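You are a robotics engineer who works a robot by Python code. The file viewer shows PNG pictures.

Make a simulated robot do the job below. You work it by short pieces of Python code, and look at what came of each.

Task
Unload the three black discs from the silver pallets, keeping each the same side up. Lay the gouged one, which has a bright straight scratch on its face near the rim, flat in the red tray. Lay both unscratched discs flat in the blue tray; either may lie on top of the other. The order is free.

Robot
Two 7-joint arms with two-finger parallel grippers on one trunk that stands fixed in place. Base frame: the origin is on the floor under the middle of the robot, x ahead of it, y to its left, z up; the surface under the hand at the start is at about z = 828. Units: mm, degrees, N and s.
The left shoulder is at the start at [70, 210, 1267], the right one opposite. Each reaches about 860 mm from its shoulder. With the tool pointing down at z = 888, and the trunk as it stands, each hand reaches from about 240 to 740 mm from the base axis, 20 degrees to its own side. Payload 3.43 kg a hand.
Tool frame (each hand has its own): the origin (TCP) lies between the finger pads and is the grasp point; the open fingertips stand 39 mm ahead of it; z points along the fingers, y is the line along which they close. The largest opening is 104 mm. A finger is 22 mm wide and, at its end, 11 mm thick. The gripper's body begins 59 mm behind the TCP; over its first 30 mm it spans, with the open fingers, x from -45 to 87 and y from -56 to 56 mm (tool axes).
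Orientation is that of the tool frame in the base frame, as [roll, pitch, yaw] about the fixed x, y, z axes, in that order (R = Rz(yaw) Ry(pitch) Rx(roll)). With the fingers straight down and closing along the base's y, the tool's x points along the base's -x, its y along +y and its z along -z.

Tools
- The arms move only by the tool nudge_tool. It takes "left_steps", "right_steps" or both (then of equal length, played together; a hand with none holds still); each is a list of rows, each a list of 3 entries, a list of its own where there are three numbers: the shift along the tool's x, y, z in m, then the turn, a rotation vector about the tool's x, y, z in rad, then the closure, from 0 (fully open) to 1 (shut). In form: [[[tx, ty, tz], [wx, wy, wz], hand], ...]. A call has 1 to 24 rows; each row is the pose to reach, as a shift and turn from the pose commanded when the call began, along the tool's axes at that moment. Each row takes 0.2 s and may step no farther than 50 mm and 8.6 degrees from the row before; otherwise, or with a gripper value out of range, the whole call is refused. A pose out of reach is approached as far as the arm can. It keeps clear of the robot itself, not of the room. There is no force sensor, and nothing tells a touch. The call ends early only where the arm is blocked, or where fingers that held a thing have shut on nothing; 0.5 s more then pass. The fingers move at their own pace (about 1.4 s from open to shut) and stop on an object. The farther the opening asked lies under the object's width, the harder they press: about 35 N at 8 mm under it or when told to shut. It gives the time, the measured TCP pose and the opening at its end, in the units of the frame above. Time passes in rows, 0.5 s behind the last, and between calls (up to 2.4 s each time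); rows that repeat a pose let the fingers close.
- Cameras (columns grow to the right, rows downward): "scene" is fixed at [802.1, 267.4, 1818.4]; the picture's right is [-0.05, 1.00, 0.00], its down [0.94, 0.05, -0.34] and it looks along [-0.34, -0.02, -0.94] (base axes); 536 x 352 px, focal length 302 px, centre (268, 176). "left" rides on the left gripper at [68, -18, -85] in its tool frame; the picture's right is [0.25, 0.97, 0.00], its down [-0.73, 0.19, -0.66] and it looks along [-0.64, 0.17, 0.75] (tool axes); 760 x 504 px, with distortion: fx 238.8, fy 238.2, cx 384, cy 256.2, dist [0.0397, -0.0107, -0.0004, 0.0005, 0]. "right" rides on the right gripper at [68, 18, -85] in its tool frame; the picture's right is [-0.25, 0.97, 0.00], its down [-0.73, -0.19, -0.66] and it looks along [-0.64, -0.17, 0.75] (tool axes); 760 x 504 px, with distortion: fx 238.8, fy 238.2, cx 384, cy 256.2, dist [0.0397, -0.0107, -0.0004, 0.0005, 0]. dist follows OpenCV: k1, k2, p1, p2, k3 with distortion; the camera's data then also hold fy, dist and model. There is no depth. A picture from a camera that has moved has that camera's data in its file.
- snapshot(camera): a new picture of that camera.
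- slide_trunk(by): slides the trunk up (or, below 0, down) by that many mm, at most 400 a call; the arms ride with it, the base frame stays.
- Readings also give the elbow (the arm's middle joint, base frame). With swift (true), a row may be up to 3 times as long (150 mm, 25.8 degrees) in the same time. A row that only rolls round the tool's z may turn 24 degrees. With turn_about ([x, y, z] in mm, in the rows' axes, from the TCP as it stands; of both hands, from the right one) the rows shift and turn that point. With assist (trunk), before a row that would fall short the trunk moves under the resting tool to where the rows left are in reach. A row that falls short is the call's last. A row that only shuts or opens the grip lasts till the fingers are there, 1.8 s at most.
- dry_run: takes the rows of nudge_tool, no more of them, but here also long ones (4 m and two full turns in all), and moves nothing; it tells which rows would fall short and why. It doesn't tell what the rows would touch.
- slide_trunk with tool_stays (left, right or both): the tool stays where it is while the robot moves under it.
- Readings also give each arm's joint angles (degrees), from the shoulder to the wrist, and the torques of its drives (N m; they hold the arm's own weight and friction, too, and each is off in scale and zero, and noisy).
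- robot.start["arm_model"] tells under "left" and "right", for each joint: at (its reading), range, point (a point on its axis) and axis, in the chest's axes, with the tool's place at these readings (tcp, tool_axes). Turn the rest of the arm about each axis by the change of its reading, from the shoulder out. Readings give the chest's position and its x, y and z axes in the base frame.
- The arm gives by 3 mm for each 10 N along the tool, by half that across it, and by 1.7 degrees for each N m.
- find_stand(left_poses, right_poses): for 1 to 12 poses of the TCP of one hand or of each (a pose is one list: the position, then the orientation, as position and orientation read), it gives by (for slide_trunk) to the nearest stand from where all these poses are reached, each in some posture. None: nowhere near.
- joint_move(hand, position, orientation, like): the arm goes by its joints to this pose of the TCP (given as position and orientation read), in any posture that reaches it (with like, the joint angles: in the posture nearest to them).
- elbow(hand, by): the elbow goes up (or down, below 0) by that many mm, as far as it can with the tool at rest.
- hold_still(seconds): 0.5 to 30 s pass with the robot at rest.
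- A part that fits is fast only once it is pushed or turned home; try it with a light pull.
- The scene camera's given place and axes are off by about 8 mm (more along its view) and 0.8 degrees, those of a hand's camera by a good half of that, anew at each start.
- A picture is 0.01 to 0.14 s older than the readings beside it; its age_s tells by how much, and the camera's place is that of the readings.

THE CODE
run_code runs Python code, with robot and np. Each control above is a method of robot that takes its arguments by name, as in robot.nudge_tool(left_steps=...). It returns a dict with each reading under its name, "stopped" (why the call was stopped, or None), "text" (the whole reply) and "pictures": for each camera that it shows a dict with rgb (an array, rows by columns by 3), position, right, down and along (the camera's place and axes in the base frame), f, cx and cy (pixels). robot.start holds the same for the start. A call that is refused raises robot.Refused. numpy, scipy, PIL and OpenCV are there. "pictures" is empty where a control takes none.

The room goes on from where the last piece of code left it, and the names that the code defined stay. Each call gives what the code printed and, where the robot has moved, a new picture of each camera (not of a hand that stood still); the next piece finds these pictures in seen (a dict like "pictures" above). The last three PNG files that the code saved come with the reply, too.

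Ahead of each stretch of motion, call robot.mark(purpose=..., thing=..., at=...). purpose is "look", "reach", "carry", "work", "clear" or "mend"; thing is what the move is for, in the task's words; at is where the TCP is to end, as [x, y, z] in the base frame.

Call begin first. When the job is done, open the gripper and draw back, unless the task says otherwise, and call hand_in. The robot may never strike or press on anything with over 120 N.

Request:
begin()

```text
The code runs in /workdir/runs/start0.
time: 0.0
left_position: [374.1, 412.8, 1132.9]
left_orientation: [-179.9, -0.2, 180.0]
left_gripper_width: 103.9
left_joint angles: [-14.9, 127.7, 12.4, 121.8, -64.3, 27.0, 137.3]
left_joint torques: [10.05, 12.32, 5.7, -3.07, -0.04, -0.01, 0.1]
left_elbow: [157.0, 487.6, 1474.1]
right_position: [542.5, 10.2, 1182.3]
right_orientation: [-179.8, -0.1, -180.0]
right_gripper_width: 104.1
right_joint angles: [138.8, -9.4, -144.5, 81.7, -29.7, 55.2, -172.1]
right_joint torques: [19.76, 6.91, 3.15, -6.29, -0.06, -0.09, 0.08]
right_elbow: [317.2, -137.1, 1510.9]
trunk travel left (down, up): [-762.0, 178.0]
chest position: [4.0, 1.7, 1267.3]
chest axes: [[1.0, 0.0, -0.0034], [0.0, 1.0, -0.0021], [0.0034, 0.0021, 1.0]]
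at 0 s; pictures: scene, right, left
```

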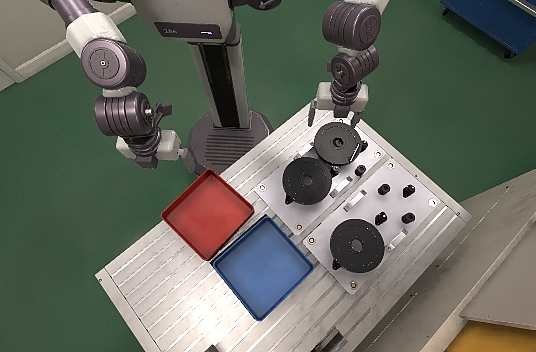

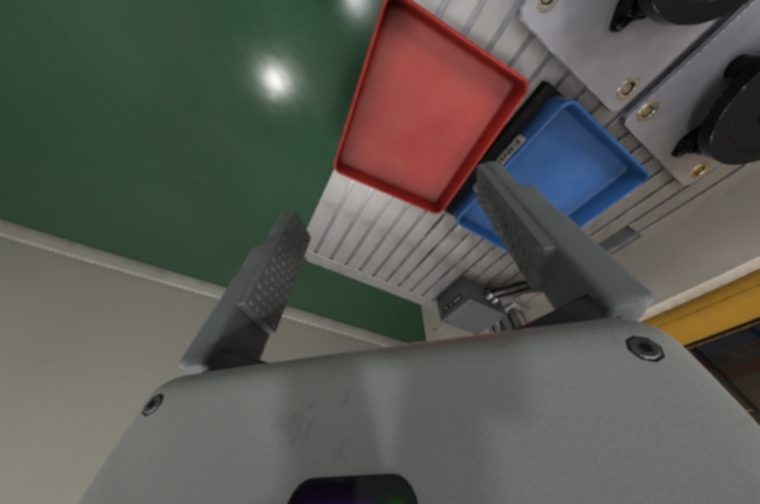

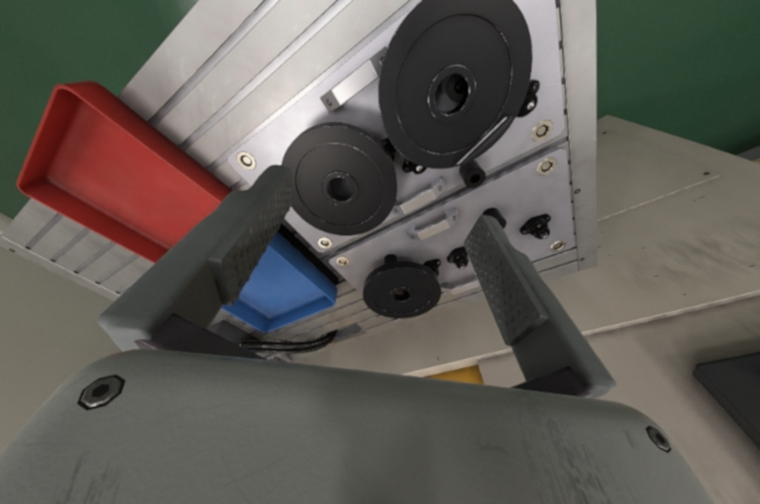

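```python
from PIL import Image
import cv2, json
S=robot.start
print(S.keys())
for k,p in S['pictures'].items():
    print(k,{a:(b if a!='rgb' else b.shape) for a,b in p.items()})
print(S['arm_model'])
def crop(p,box,sc,name):
    im=Image.fromarray(np.asarray(p['rgb']).astype(np.uint8)).crop(box)
    im=im.resize((int(im.width*sc),int(im.height*sc)),Image.BICUBIC); im.save(name)
crop(S['pictures']['scene'],(240,100,460,310),5,'a.png')
crop(S['pictures']['left'],(260,0,600,330),3.5,'b.png')
crop(S['pictures']['scene'],(140,150,340,340),5,'c.png')
```

```text
dict_keys(['stopped', 'text', 'time', 'left_position', 'left_orientation', 'left_gripper_width', 'left_joint angles', 'left_joint torques', 'left_elbow', 'right_position', 'right_orientation', 'right_gripper_width', 'right_joint angles', 'right_joint torques', 'right_elbow', 'trunk travel left (down, up)', 'chest position', 'chest axes', 'pictures', 'arm_model'])
scene {'position': array([ 802.1,  267.4, 1818.4]), 'right': array([-0.0528,  0.9986,  0.    ]), 'down': array([ 0.9385,  0.0496, -0.3418]), 'along': array([-0.3413, -0.018 , -0.9398]), 'f': 302.3, 'cx': 268.0, 'cy': 176.0, 'age_s': 0.045, 'rgb': (352, 536, 3)}
right {'position': array([ 475.9,   28.2, 1267.9]), 'right': array([ 0.2518,  0.9678, -0.0015]), 'down': array([ 0.7307, -0.1891,  0.656 ]), 'along': array([ 0.6345, -0.1663, -0.7547]), 'f': 238.8, 'cx': 384.0, 'cy': 256.2, 'fy': 238.2, 'dist': array([ 0.0397, -0.0107, -0.0004,  0.0005,  0.    ]), 'model': 'radial', 'age_s': 0.049, 'rgb': (504, 760, 3)}
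left {'position': array([ 307.9,  395.1, 1219. ]), 'right': array([-2.525e-01,  9.676e-01, -9.000e-04]), 'down': array([0.7306, 0.1912, 0.6554]), 'along': array([ 0.6344,  0.1648, -0.7553]), 'f': 238.8, 'cx': 384.0, 'cy': 256.2, 'fy': 238.2, 'dist': array([ 0.0397, -0.0107, -0.0004,  0.0005,  0.    ]), 'model': 'radial', 'age_s': 0.022, 'rgb': (504, 760, 3)}
{'left': {'at': [-14.92, 127.73, 12.39, 121.77, -64.25, 27.02, 137.33], 'range': [[-66.0, 170.0], [-23.0, 147.0], [-147.0, 147.0], [2.0, 144.0], [-84.0, 84.0], [-115.0, 115.0], [-172.0, 172.0]], 'point': [[65.7, 136.2, 0.8], [65.7, 206.9, 0.9], [82.2, 291.0, 64.1], [150.8, 483.4, 209.1], [339.7, 384.0, 137.3], [365.4, 407.5, 70.1], [365.7, 407.7, 15.1]], 'axis': [[0.0, -1.0, -0.0021], [0.9672, 0.0005, -0.2542], [-0.1555, -0.7897, -0.5935], [0.0112, 0.5993, -0.8004], [-0.6523, -0.6023, -0.4601], [-0.6778, 0.7352, -0.0016], [-0.006, -0.0033, 1.0]], 'slides': [False, False, False, False, False, False, False], 'tcp': [366.6, 408.2, -129.4], 'tool_axes': [[-1.0, 0.0, -0.006], [0.0, 1.0, 0.0033], [0.006, 0.0033, -1.0]]}, 'right': {'at': [138.84, -9.37, -144.54, 81.69, -29.75, 55.22, -172.1], 'range': [[-66.0, 170.0], [-23.0, 147.0], [-147.0, 147.0], [2.0, 144.0], [-84.0, 84.0], [-115.0, 115.0], [-172.0, 172.0]], 'point': [[65.7, -141.4, 0.2], [65.7, -212.1, 0.0], [134.6, -194.9, 79.4], [312.1, -137.5, 246.4], [472.1, -3.3, 162.1], [534.0, 5.4, 119.3], [534.3, 5.5, 64.3]], 'axis': [[0.0, -1.0, -0.0021], [0.7551, 0.0014, -0.6556], [0.6469, 0.1613, 0.7454], [-0.525, 0.8031, 0.2818], [0.5601, 0.0766, 0.8249], [-0.1378, 0.9905, 0.0015], [0.0059, 0.0024, -1.0]], 'slides': [False, False, False, False, False, False, False], 'tcp': [535.2, 5.8, -80.2], 'tool_axes': [[-1.0, -0.0004, -0.0059], [-0.0004, 1.0, 0.0024], [0.0059, 0.0024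, -1.0]]}}
at 0 s; pictures: a.png, b.png, c.png
```

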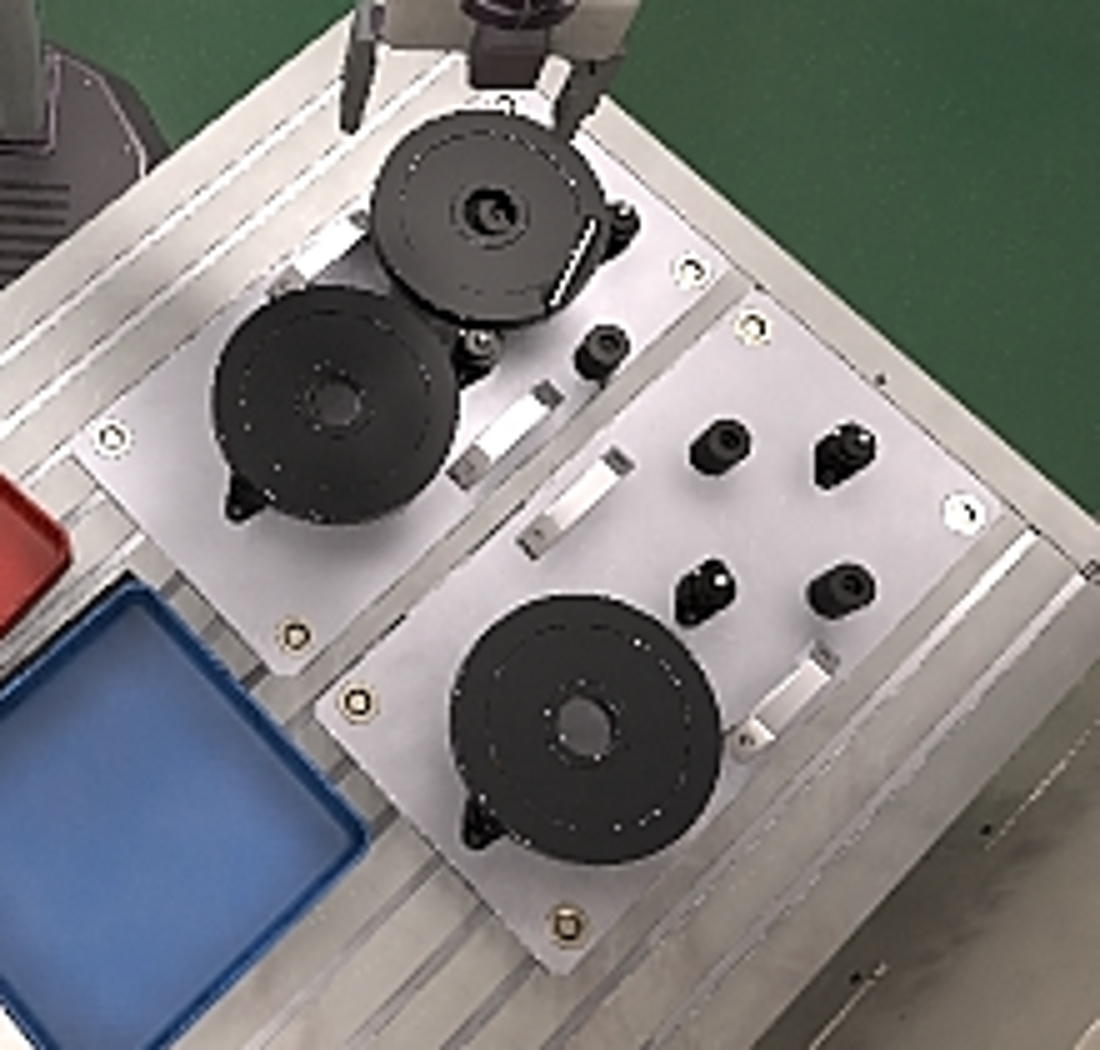

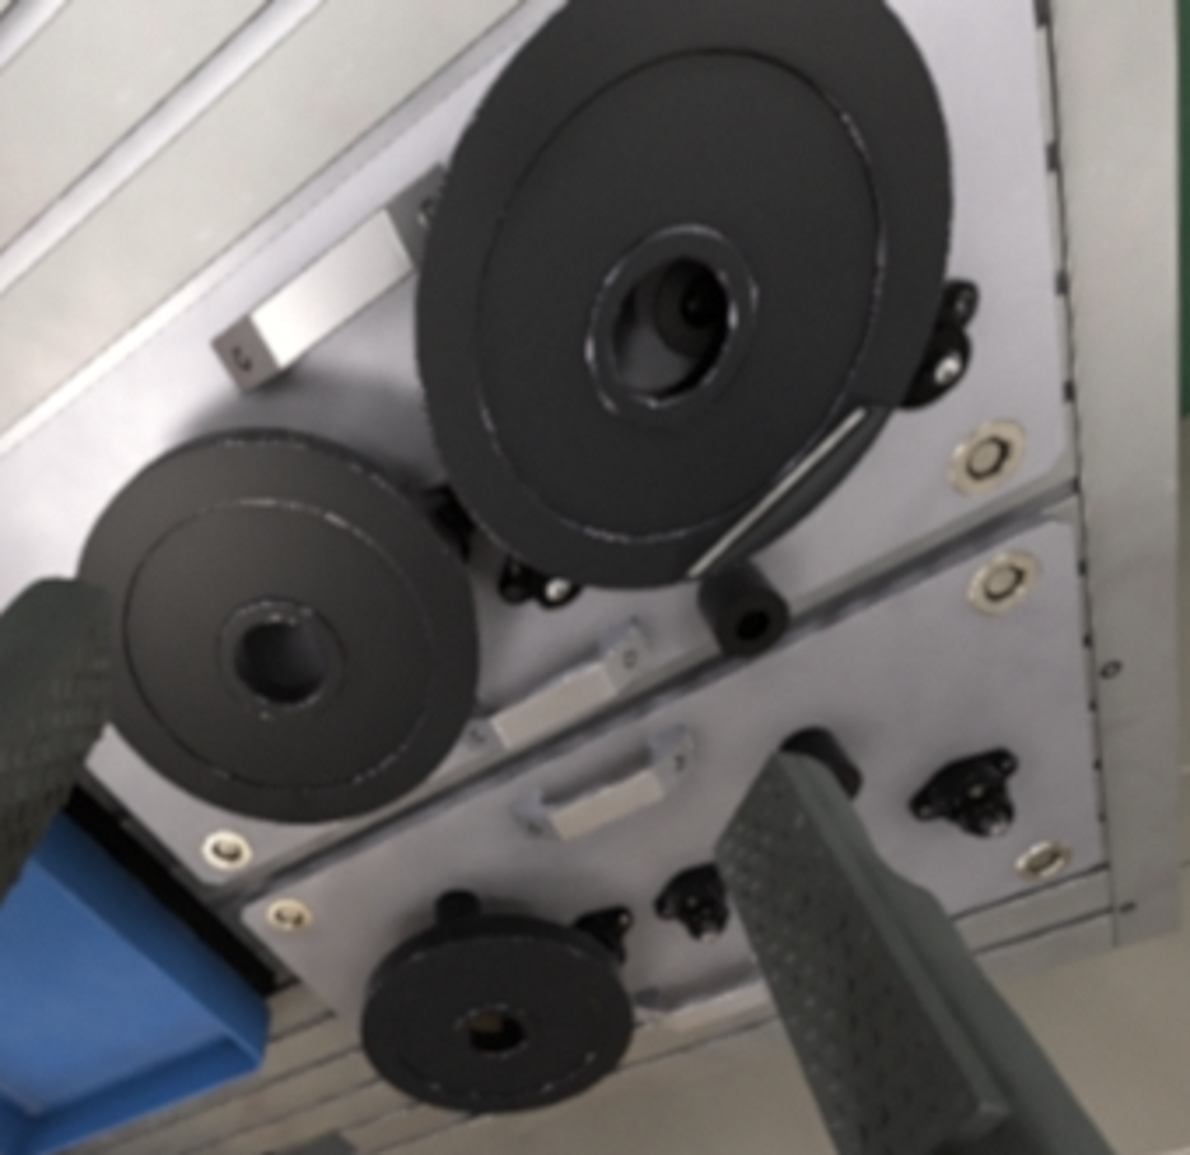

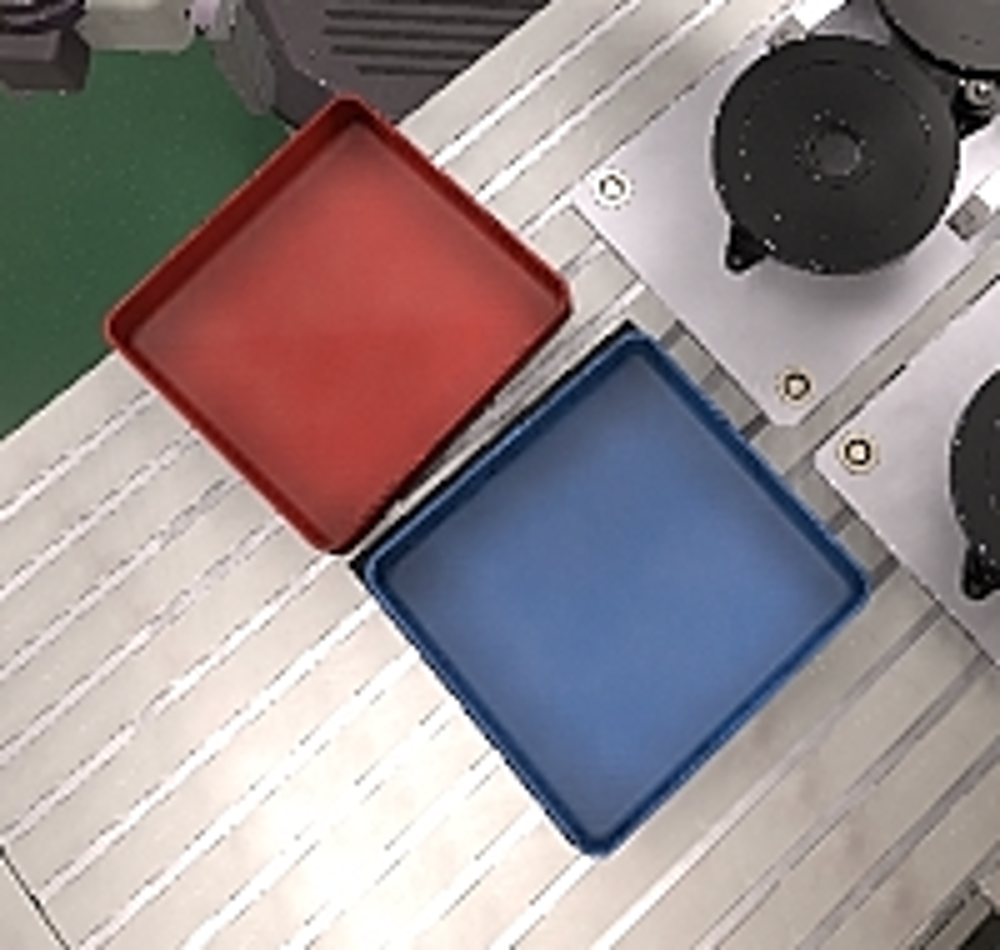

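```python
from scipy.spatial.transform import Rotation as Rot
from scipy.optimize import least_squares
def K(p): return np.array([[p['f'],0,p['cx']],[0,p.get('fy',p['f']),p['cy']],[0,0,1.]])
def Rc(p): return np.array([p['right'],p['down'],p['along']]).T
def ray(p,uv):
    uv=np.array(uv,float).reshape(-1,1,2)
    n=cv2.undistortPointsIter(uv,K(p),np.array(p.get('dist',np.zeros(5)),float),None,None,(cv2.TERM_CRITERIA_COUNT|cv2.TERM_CRITERIA_EPS,100,1e-10)).reshape(-1,2)
    d=np.c_[n,np.ones(len(n))]@Rc(p).T
    d/=np.linalg.norm(d,axis=1)[:,None]
    return d if len(d)>1 else d[0]
def proj(p,X):
    X=np.array(X,float).reshape(-1,3)
    c=(X-p['position'])@Rc(p)
    uv,_=cv2.projectPoints(c,np.zeros(3),np.zeros(3),K(p),np.array(p.get('dist',np.zeros(5)),float))
    return uv.reshape(-1,2)
def onz(p,uv,z):
    d=np.atleast_2d(ray(p,uv)); t=(z-p['position'][2])/d[:,2]
    r=p['position']+d*t[:,None]
    return r if len(r)>1 else r[0]
def tri(obs):
    A=np.zeros((3,3));b=np.zeros(3)
    for p,uv in obs:
        d=ray(p,uv);M=np.eye(3)-np.outer(d,d);A+=M;b+=M@p['position']
    X=np.linalg.solve(A,b)
    e=[np.linalg.norm(np.cross(X-p['position'],ray(p,uv))) for p,uv in obs]
    return X.round(1),np.round(e,1)
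P0=S['pictures'];sc,L0,R0=P0['scene'],P0['left'],P0['right']
a=lambda x,y:(240+x/5-.5,100+y/5-.5)
b=lambda x,y:(260+x/3.5-.5,y/3.5-.5)
c=lambda x,y:(140+x/5-.5,150+y/5-.5)
pairs={'bushA1':((690,271),(987,457)),'bushB1':((752,328),(1003,581)),'bushB2':((964,513),(1043,860)),'bushA3':((295,636),(227,850)),'bushB3':((357,702),(290,914)),
'gouged':((490,210),(671,320)),'d2':((336,402),(281,657)),'d3':((585,724),(495,1030)),'scr1':((594,220),(863,410)),'scr2':((553,304),(692,575)),'post':((607,345),(752,622))}
for k,(u,v) in pairs.items(): print(k,tri([(sc,a(*u)),(L0,b(*v))]))
print('bushA4',tri([(sc,a(112,438)),(L0,(246,160)),(R0,(545,2))]))
print('bushA3',tri([(sc,a(295,636)),(R0,(627,89))]))
print('bushB3',tri([(sc,a(357,702)),(R0,(648,111))]))
print('red',tri([(sc,c(104,325)),(R0,(335,168))]),tri([(sc,c(335,555)),(R0,(440,212))]),tri([(sc,c(573,300)),(R0,(528,84))]))
print('red L',tri([(sc,c(104,325)),(L0,(17,186))]),tri([(sc,c(345,95)),(L0,(58,84))]))
print('blue',tri([(sc,c(638,333)),(R0,(574,100))]),tri([(sc,c(870,585)),(R0,(649,175)),(L0,(335,302))]),tri([(sc,c(595,857)),(L0,(265,332))]),tri([(sc,c(365,572)),(R0,(456,222))]))
crop(R0,(320,0,760,280),3,'a.png')
crop(L0,(0,60,360,360),3.5,'b.png')
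```

```text
bushA1 (array([341. , 633.1, 838.6]), array([1.4, 1.4]))
bushB1 (array([382.2, 673.5, 838.4]), array([1.6, 1.6]))
bushB2 (array([510.5, 801.2, 841.5]), array([0.6, 0.6]))
bushA3 (array([617.1, 355.1, 844.9]), array([1.2, 1.2]))
bushB3 (array([657.2, 395.8, 844.2]), array([0.8, 0.8]))
gouged (array([326.5, 479.2, 887.8]), array([0.9, 0.9]))
d2 (array([471.7, 373.6, 891.3]), array([2.4, 2.4]))
d3 (array([670.8, 526.1, 895.6]), array([0.4, 0.4]))
scr1 (array([333.4, 549.2, 894.7]), array([0.5, 0.5]))
scr2 (array([397. , 518.7, 895. ]), array([0.3, 0.3]))
post (array([415.1, 560.2, 872.4]), array([0.6, 0.6]))
bushA4 (array([489. , 226.1, 841.8]), array([4. , 2.3, 2.2]))
bushA3 (array([615.5, 357.2, 834.8]), array([0.1, 0.1]))
bushB3 (array([655.7, 398. , 835.1]), array([0.3, 0.3]))
red (array([604.4, -91.4, 860.4]), array([0.8, 0.8])) (array([738.9,  73.6, 854.4]), array([0.8, 0.8])) (array([568.7, 210.4, 850.8]), array([1.3, 1.3]))
red L (array([604.2, -88.9, 873.3]), array([3.9, 3.9])) (array([440. ,  45.8, 875.3]), array([4.2, 4.2]))
blue (array([595.6, 255. , 886.1]), array([1.8, 1.8])) (array([740.4, 397.6, 886.3]), array([1.6, 3.3, 2.7])) (array([894.4, 245.8, 893.6]), array([0.1, 0.1])) (array([749.8,  97.9, 883. ]), array([1.4, 1.4]))
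at 0 s; pictures: a.png, b.png
```

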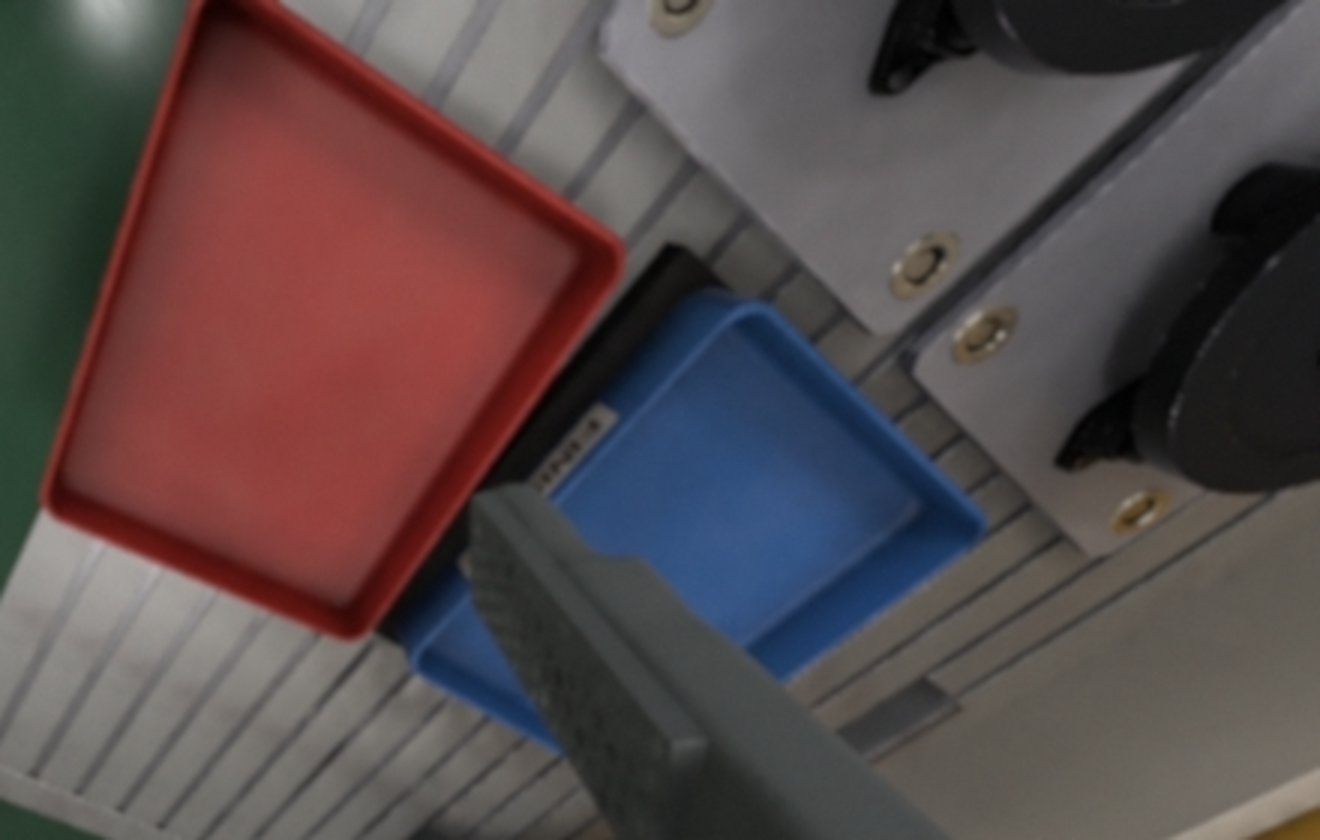

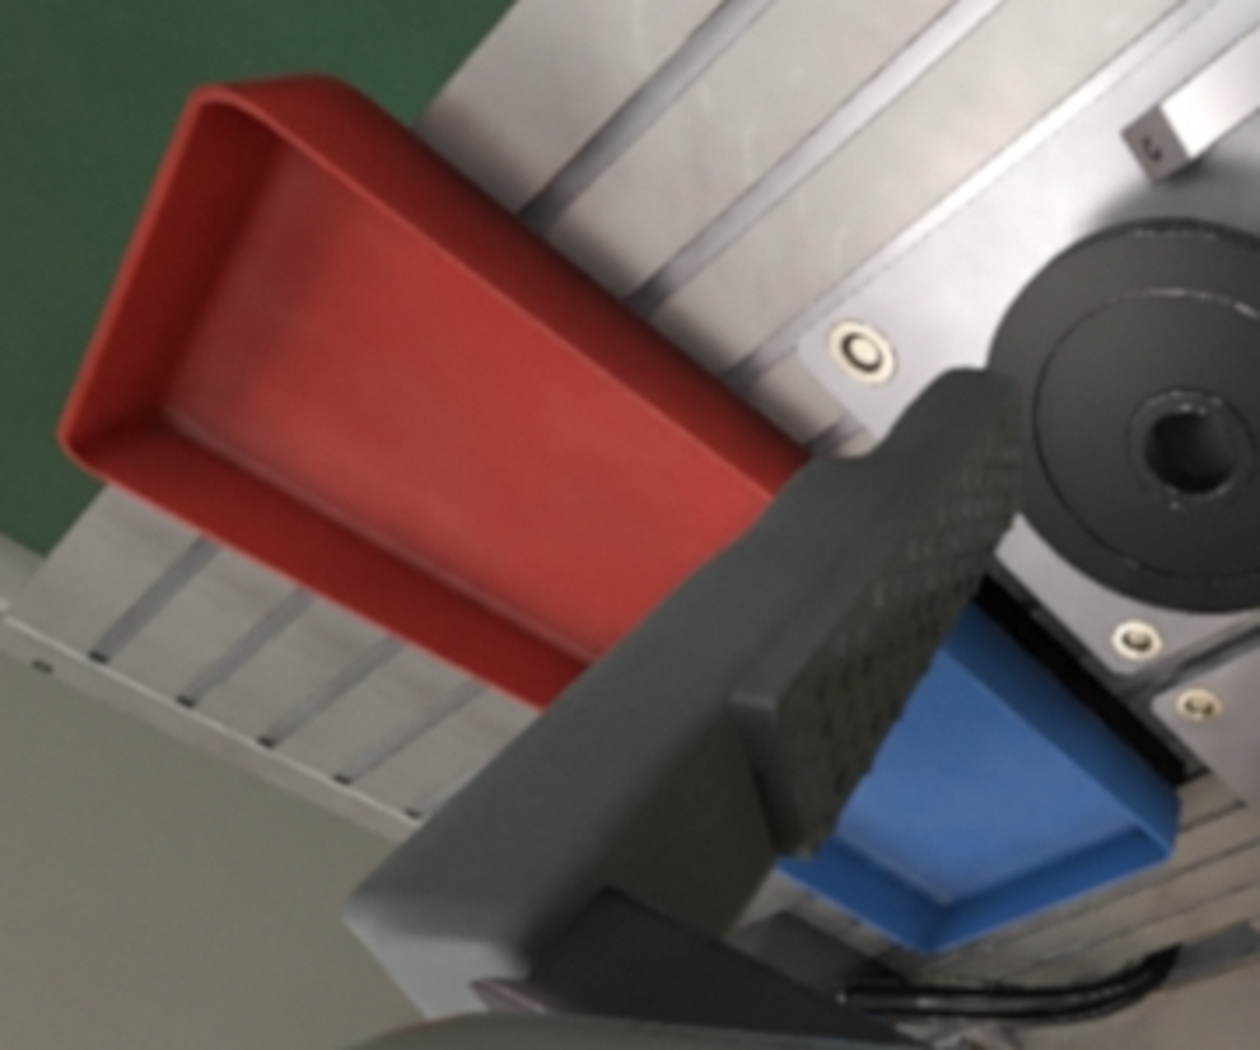

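```python
def avg(cam,n=6):
    ps=[robot.snapshot(camera=cam)['pictures'][cam] for i in range(n)]
    p=dict(ps[-1]);p['rgb']=np.mean([q['rgb'].astype(float) for q in ps],0)
    return p
r=robot.snapshot(camera='left');print(r['text'])
def gcrop(p,box,s,name,g=0.5,ov=None):
    im=(255*(np.clip(np.asarray(p['rgb'],float),0,255)/255)**g).astype(np.uint8)
    im=Image.fromarray(im).crop(box);im=np.array(im.resize((int(im.width*s),int(im.height*s)),Image.BICUBIC))
    for pts,col in (ov or []):
        for u,v in pts: cv2.circle(im,(int(round((u+.5-box[0])*s)),int(round((v+.5-box[1])*s))),1,col,-1)
    Image.fromarray(im).save(name)
def ortho(p,cx,cy,z,half=100,s=5,g=0.5):
    xs=cx+np.arange(-half*s,half*s)/s; ys=cy+np.arange(-half*s,half*s)/s
    X,Y=np.meshgrid(xs,ys,indexing='ij')
    c=(np.stack([X,Y,np.full_like(X,z)],-1)-p['position'])@Rc(p)
    x=c[...,0]/c[...,2];y=c[...,1]/c[...,2];k1,k2,p1,p2,k3=p.get('dist',np.zeros(5));r2=x*x+y*y
    q=1+k1*r2+k2*r2*r2
    u=p['f']*(x*q+2*p1*x*y+p2*(r2+2*x*x))+p['cx'];v=p.get('fy',p['f'])*(y*q+p1*(r2+2*y*y)+2*p2*x*y)+p['cy']
    im=(255*(np.clip(np.asarray(p['rgb'],float),0,255)/255)**g).astype(np.uint8)
    return cv2.remap(im,u.astype(np.float32),v.astype(np.float32),cv2.INTER_CUBIC)
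gcrop(L0,(360,0,560,200),6,'a.png')
gcrop(L0,(270,110,450,330),5.5,'b.png')
rows=[]
for p in (sc,L0):
    rows.append(np.hstack([ortho(p,*X,half=100,s=2.5) for X in [(326.5,479.2,892),(471.7,373.6,892),(670.8,526.1,892)]]))
Image.fromarray(np.vstack(rows)).save('c.png')
```

```text
taken
at 0 s; pictures: a.png, b.png, c.png
```

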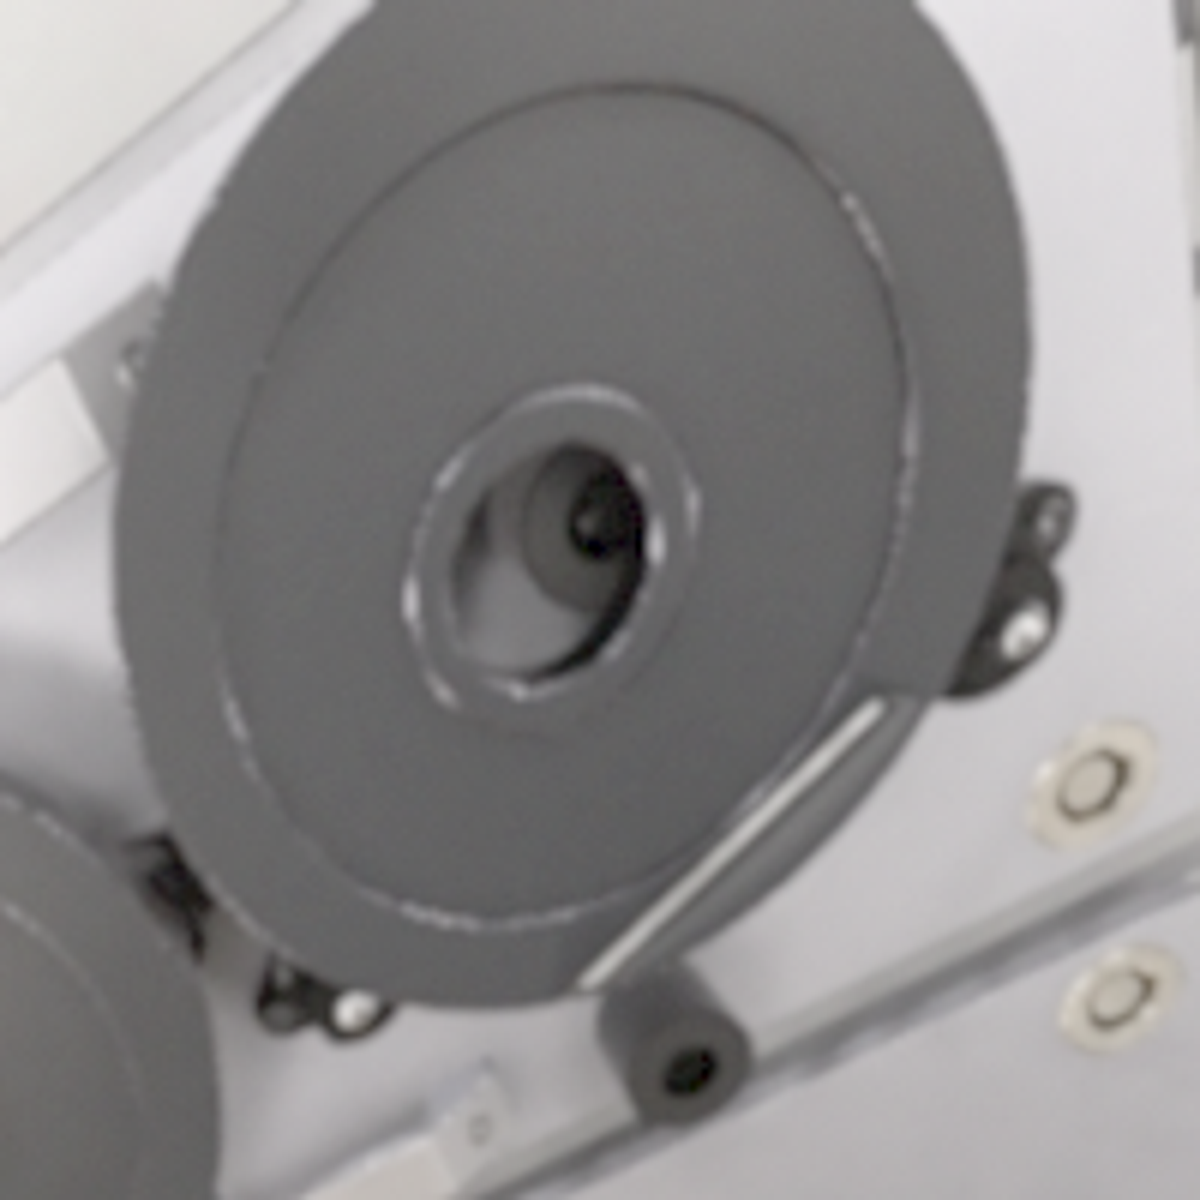

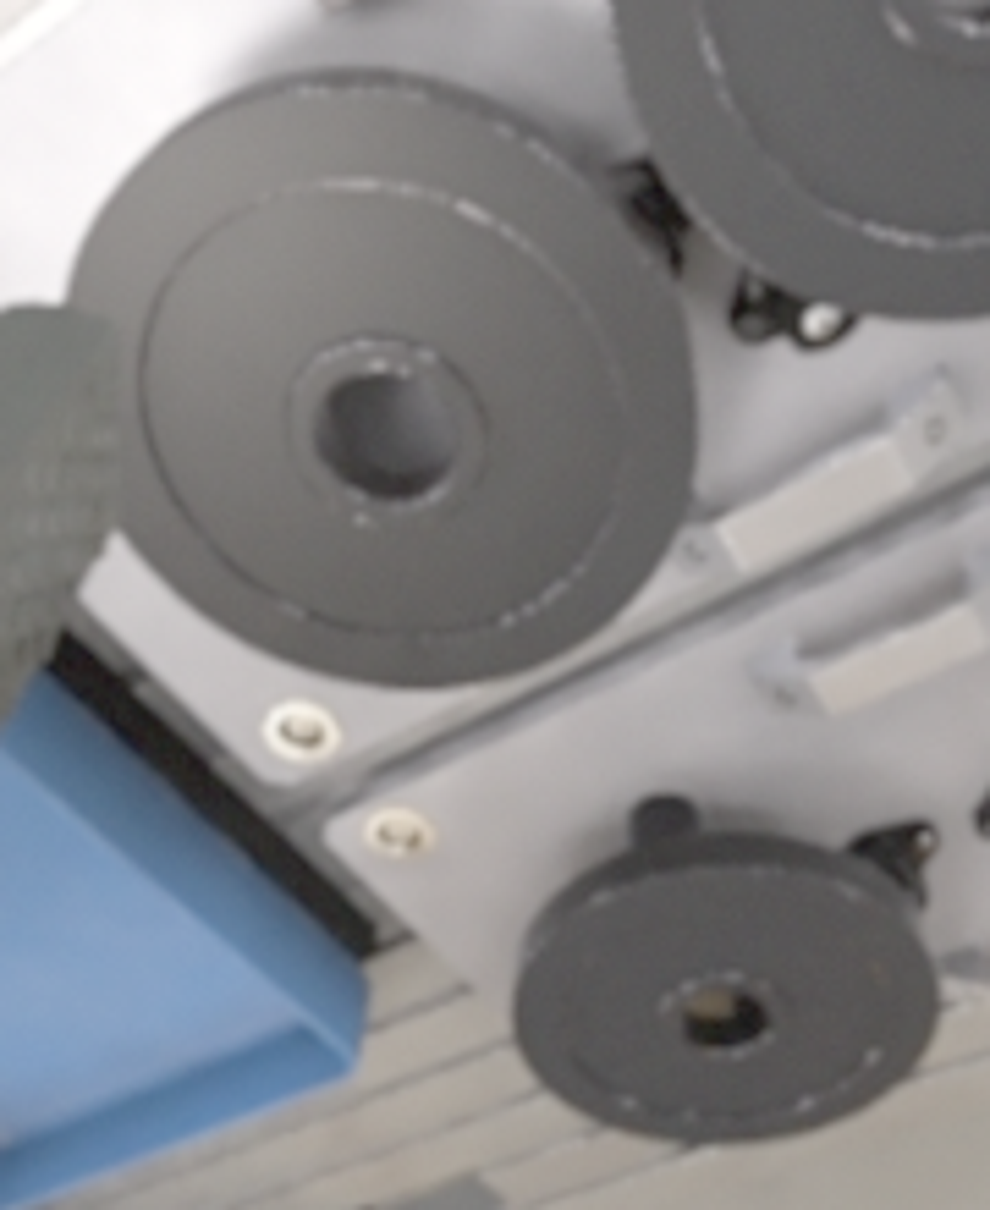

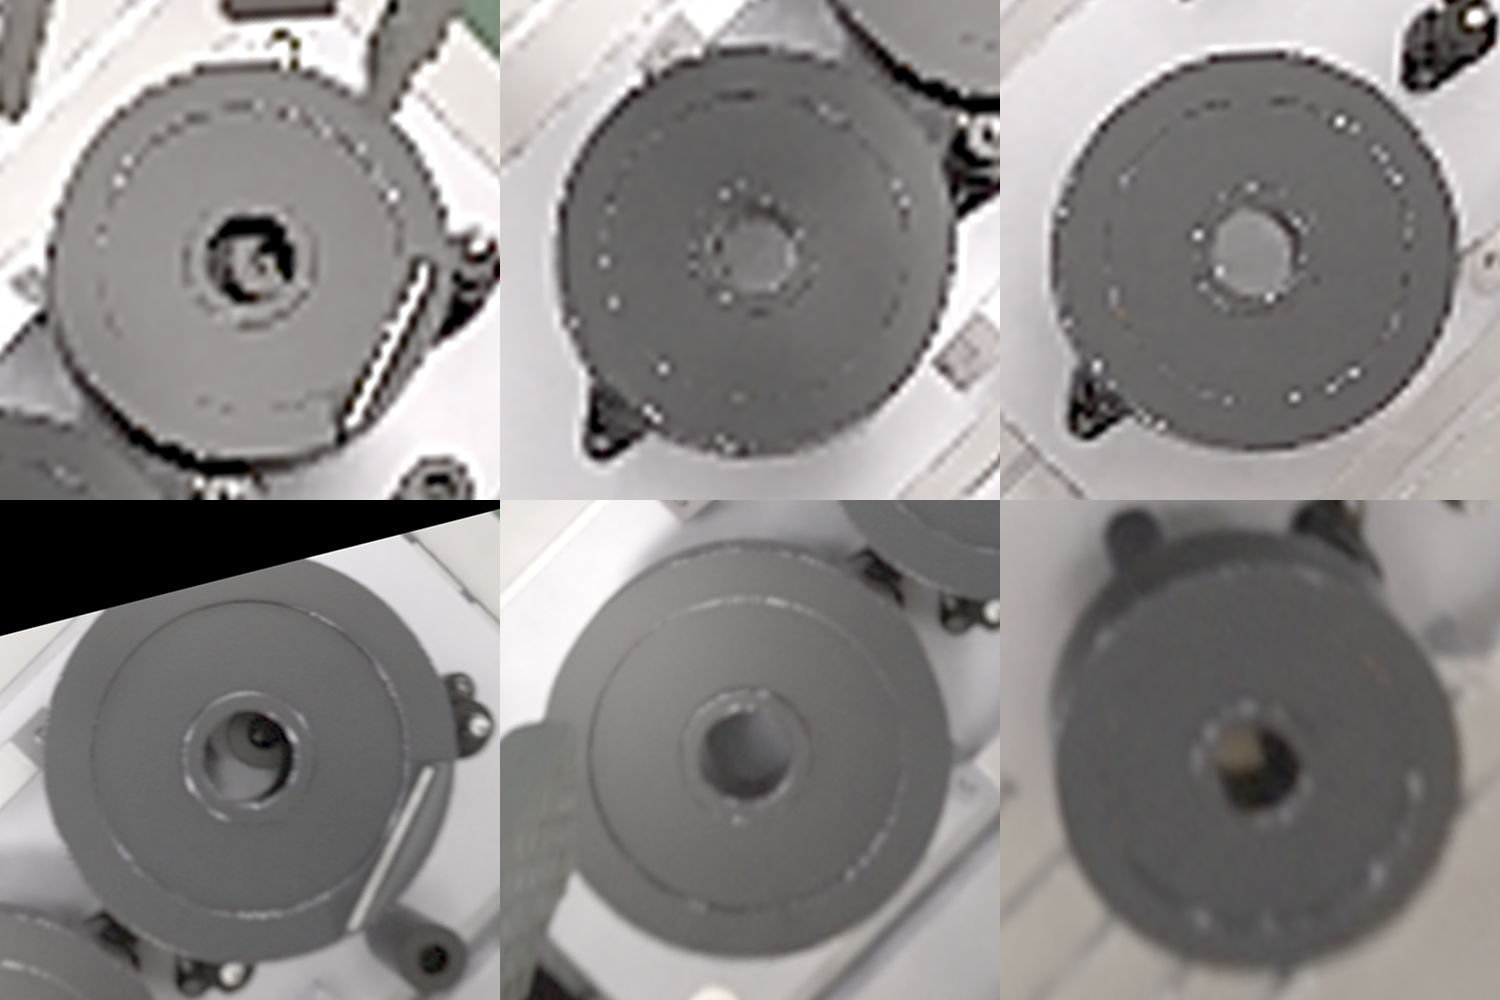

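```python
scA,LA,RA=avg('scene',8),avg('left',8),avg('right',8)
print(robot.snapshot(camera='left').keys())
# bushings: ortho views for precise picks
bush={'A1':(341,633,839),'B1':(382,673.5,839),'B2':(510.5,801,841),'A3':(617,355,843),'B3':(657,396,843),'A4':(489,226,841),'B4':tuple(onz(sc,a(567,926),842))}
rows=[]
for p in (scA,LA,RA):
    rows.append(np.hstack([ortho(p,*X,half=25,s=4,g=1.5 if p is not RA else .8) for X in bush.values()]))
im=np.vstack(rows)
Image.fromarray(im).save('a.png')
gcrop(scA,(300,110,380,185),14,'b.png',g=.7)
print(bush)
```

```text
dict_keys(['stopped', 'text', 'taken', 'pictures'])
{'A1': (341, 633, 839), 'B1': (382, 673.5, 839), 'B2': (510.5, 801, 841), 'A3': (617, 355, 843), 'B3': (657, 396, 843), 'A4': (489, 226, 841), 'B4': (np.float64(784.9498002086814), np.float64(524.9261109049752), np.float64(842.0))}
at 0 s; pictures: a.png, b.png
```

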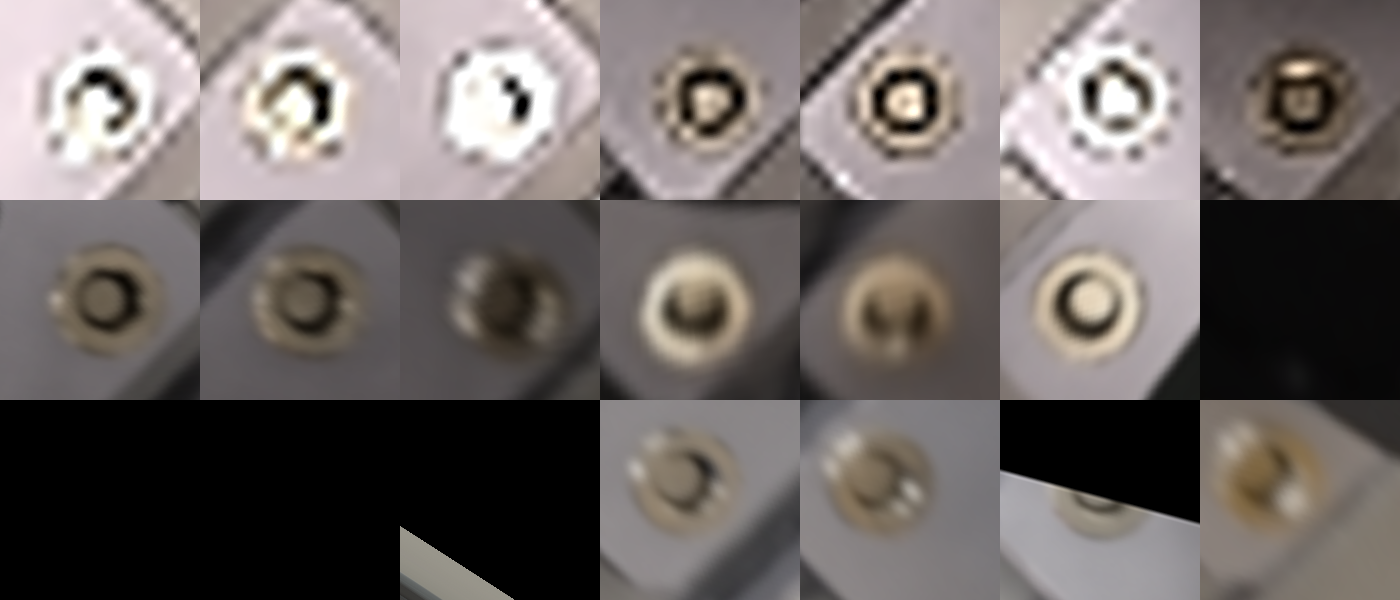

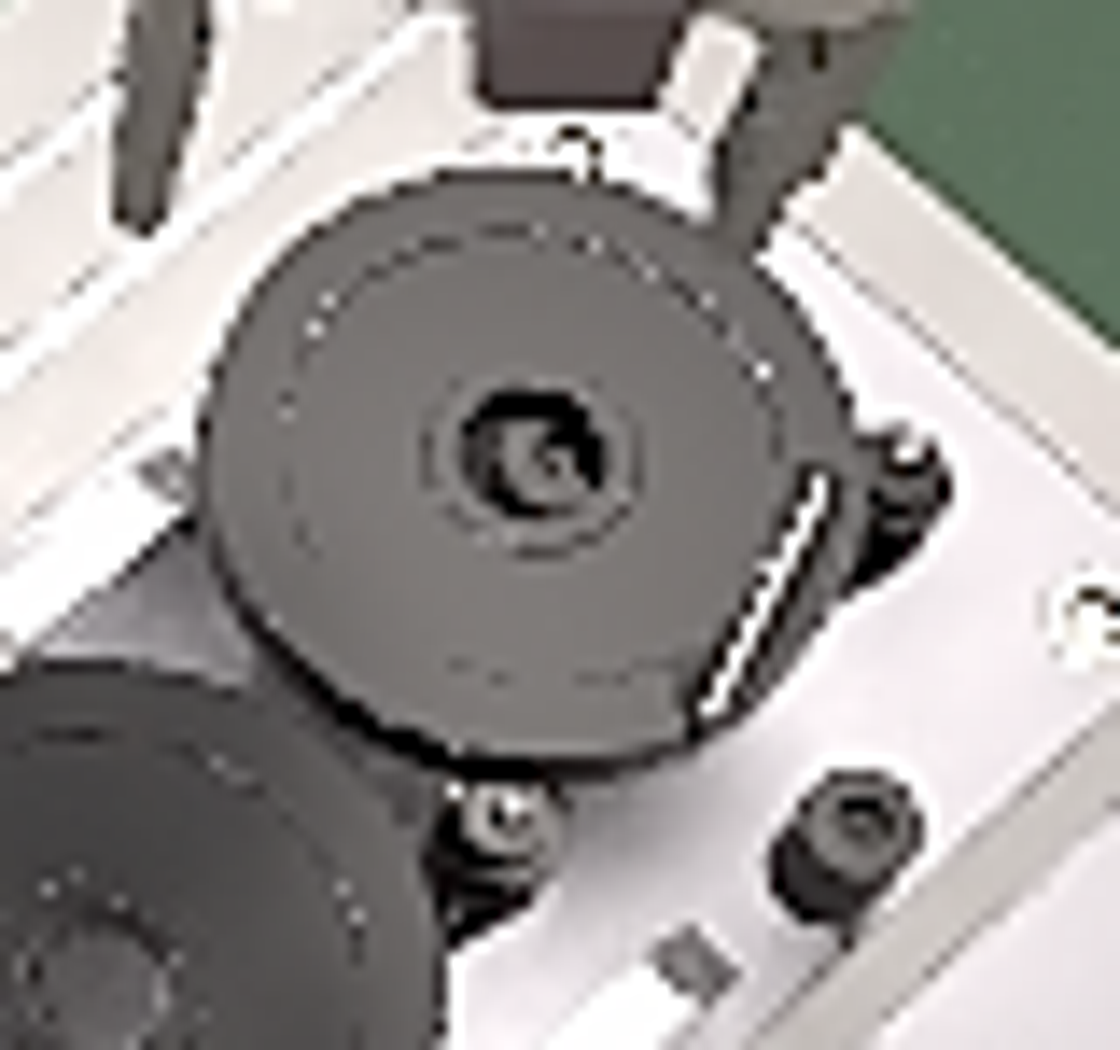

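```python
picks={'s':{'A1':(102,104),'B1':(98,104),'B2':(101,102),'A3':(110,101),'B3':(105,101),'A4':(117,100),'B4':(103,102)},
'l':{'A1':(106,100),'B1':(108,100),'B2':(108,103),'A3':(96,108),'B3':(96,108),'A4':(88,105)},
'r':{'A3':(85,81),'B3':(81,81),'A4':(105,84),'B4':(72,74)}}
cams={'s':scA,'l':LA,'r':RA}
obs=[]
for cn,d in picks.items():
    for k,(u,v) in d.items():
        X=np.array(bush[k],float)+[(v-100)/4,(u-100)/4,0]
        obs.append((cn,k,proj(cams[cn],X)[0],0.3))
# tray corners
rr=lambda x,y:(320+x/3-.5,y/3-.5); ll=lambda x,y:(x/3.5-.5,60+y/3.5-.5)
obs+=[('s','r1',c(106,325),.8),('r','r1',rr(47,505),.8),('l','r1',ll(63,442),.8),
('s','r2',c(335,552),.8),('r','r2',rr(358,635),.8),('s','r3',c(570,300),.8),('r','r3',rr(621,255),.8),
('s','r4',c(345,97),.8),('l','r4',ll(203,92),.8),
('s','b1',c(638,335),.8),('r','b1',rr(758,308),.8),('s','b2',c(867,585),.8),('r','b2',rr(983,524),.8),('l','b2',ll(1170,852),.8),
('s','b3',c(595,854),.8),('l','b3',ll(930,950),.8),('s','b4',c(367,572),.8),('r','b4',rr(414,664),.8)]
def adj(p,x):
    q=dict(p);R=Rot.from_rotvec(x[3:]).as_matrix()@Rc(p)
    q['position']=p['position']+x[:3];q['right'],q['down'],q['along']=R.T
    return q
names=sorted({o[1] for o in obs})
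X0=np.array([tri([(cams[o[0]],o[2]) for o in obs if o[1]==n])[0] for n in names])
def res(x):
    cs={k:adj(cams[k],x[6*i:6*i+6]) for i,k in enumerate('slr')}
    zs=dict(zip('Prb',x[18:21]));XY=x[21:].reshape(-1,2)
    r=[]
    for cn,k,uv,s in obs:
        X=np.r_[XY[names.index(k)],zs['P' if k[0] in 'AB' else k[0]]]
        r+=list((proj(cs[cn],X)[0]-uv)/s)
    r+=list(x[0:3]/[5,5,8])+list(x[3:6]/np.radians(.5))+list(x[6:9]/2.8)+list(x[9:12]/np.radians(.3))+list(x[12:15]/2.8)+list(x[15:18]/np.radians(.3))
    return np.array(r)
o=least_squares(res,np.r_[np.zeros(18),840,865,888,X0[:,:2].ravel()],x_scale='jac')
x=o.x;print(o.cost,len(o.fun),len(x));print(x[:18].reshape(3,6)*[1,1,1,57.3,57.3,57.3]);print(x[18:21],np.sqrt(np.diag(np.linalg.inv(o.jac.T@o.jac)))[18:25])
for n,xy in zip(names,x[21:].reshape(-1,2)):print(n,xy.round(1))
cs={k:adj(cams[k],x[6*i:6*i+6]) for i,k in enumerate('slr')}
xBA=x.copy()
from scipy.ndimage import map_coordinates,gaussian_filter1d
def circ(C,n,r,th):
    n=np.array(n,float);n/=np.linalg.norm(n);e1=np.cross([0,1,0],n);e1/=np.linalg.norm(e1);e2=np.cross(n,e1)
    th=np.radians(np.atleast_1d(th));r=np.atleast_1d(r)
    return np.array(C)+(r*np.cos(th))[:,None]*e1+(r*np.sin(th))[:,None]*e2
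def edges(p,C,n,r,ths,w=7,mode='up',minc=10):
    g=np.asarray(p['rgb'],float).mean(2);out=[]
    rs=np.arange(r-w,r+w,.1)
    for t in ths:
        uv=proj(p,circ(C,n,rs,np.full(len(rs),t)))
        if uv.min()<1 or uv[:,0].max()>g.shape[1]-2 or uv[:,1].max()>g.shape[0]-2: continue
        v=map_coordinates(g,[uv[:,1],uv[:,0]],order=1)
        if mode=='line': d=np.abs(gaussian_filter1d(v,4)-np.median(v))
        else: d=gaussian_filter1d(v,6,order=1)*10*(1 if mode=='up' else -1)
        i=np.argmax(d)
        if d[i]>minc and 3<i<len(rs)-4: out.append(uv[i])
    return np.array(out)
G=(326.5,479.2,890)
eL=edges(cs['l'],G,[0,0,1],80,np.arange(0,360,4),minc=8)
eLg=edges(cs['l'],G,[0,0,1],63,np.arange(0,360,4),w=5,mode='line',minc=3)
eS=edges(cs['s'],G,[0,0,1],80,np.arange(0,360,4),w=10,minc=15)
gcrop(cs['l'],(360,0,560,200),5,'a.png',ov=[(eL,(255,0,0)),(eLg,(0,255,0))])
gcrop(cs['s'],(300,110,380,185),12,'b.png',ov=[(eS,(255,0,0))])
```

```text
12.93172028660467 88 51
[[-1.44218353  2.09062388  1.97814726 -0.19252597  0.10780625  0.02408969]
 [ 0.55134401 -0.75274992 -3.95345202  0.34474594 -0.1917799  -0.05160267]
 [-0.09901892  0.09706082  3.71118203  0.35025018 -0.22249345 -0.00640332]]
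[847.21665633 870.20970015 892.4346877 ] [3.99940482 4.23306795 3.876945   2.63542328 4.13722809 2.76539258
 2.574146  ]
A1 [342.1 629.3]
A3 [614.6 355.7]
A4 [486.6 229.3]
B1 [382.  669.2]
B2 [509.5 796.7]
B3 [654.7 395.9]
B4 [782.  523.7]
b1 [597.2 255.9]
b2 [737.3 395.2]
b3 [889.6 246.5]
b4 [746.8 101. ]
r1 [602.5 -88.2]
r2 [732.6  73.2]
r3 [566.8 206.2]
r4 [440.6  42.3]
at 0 s; pictures: a.png, b.png
```

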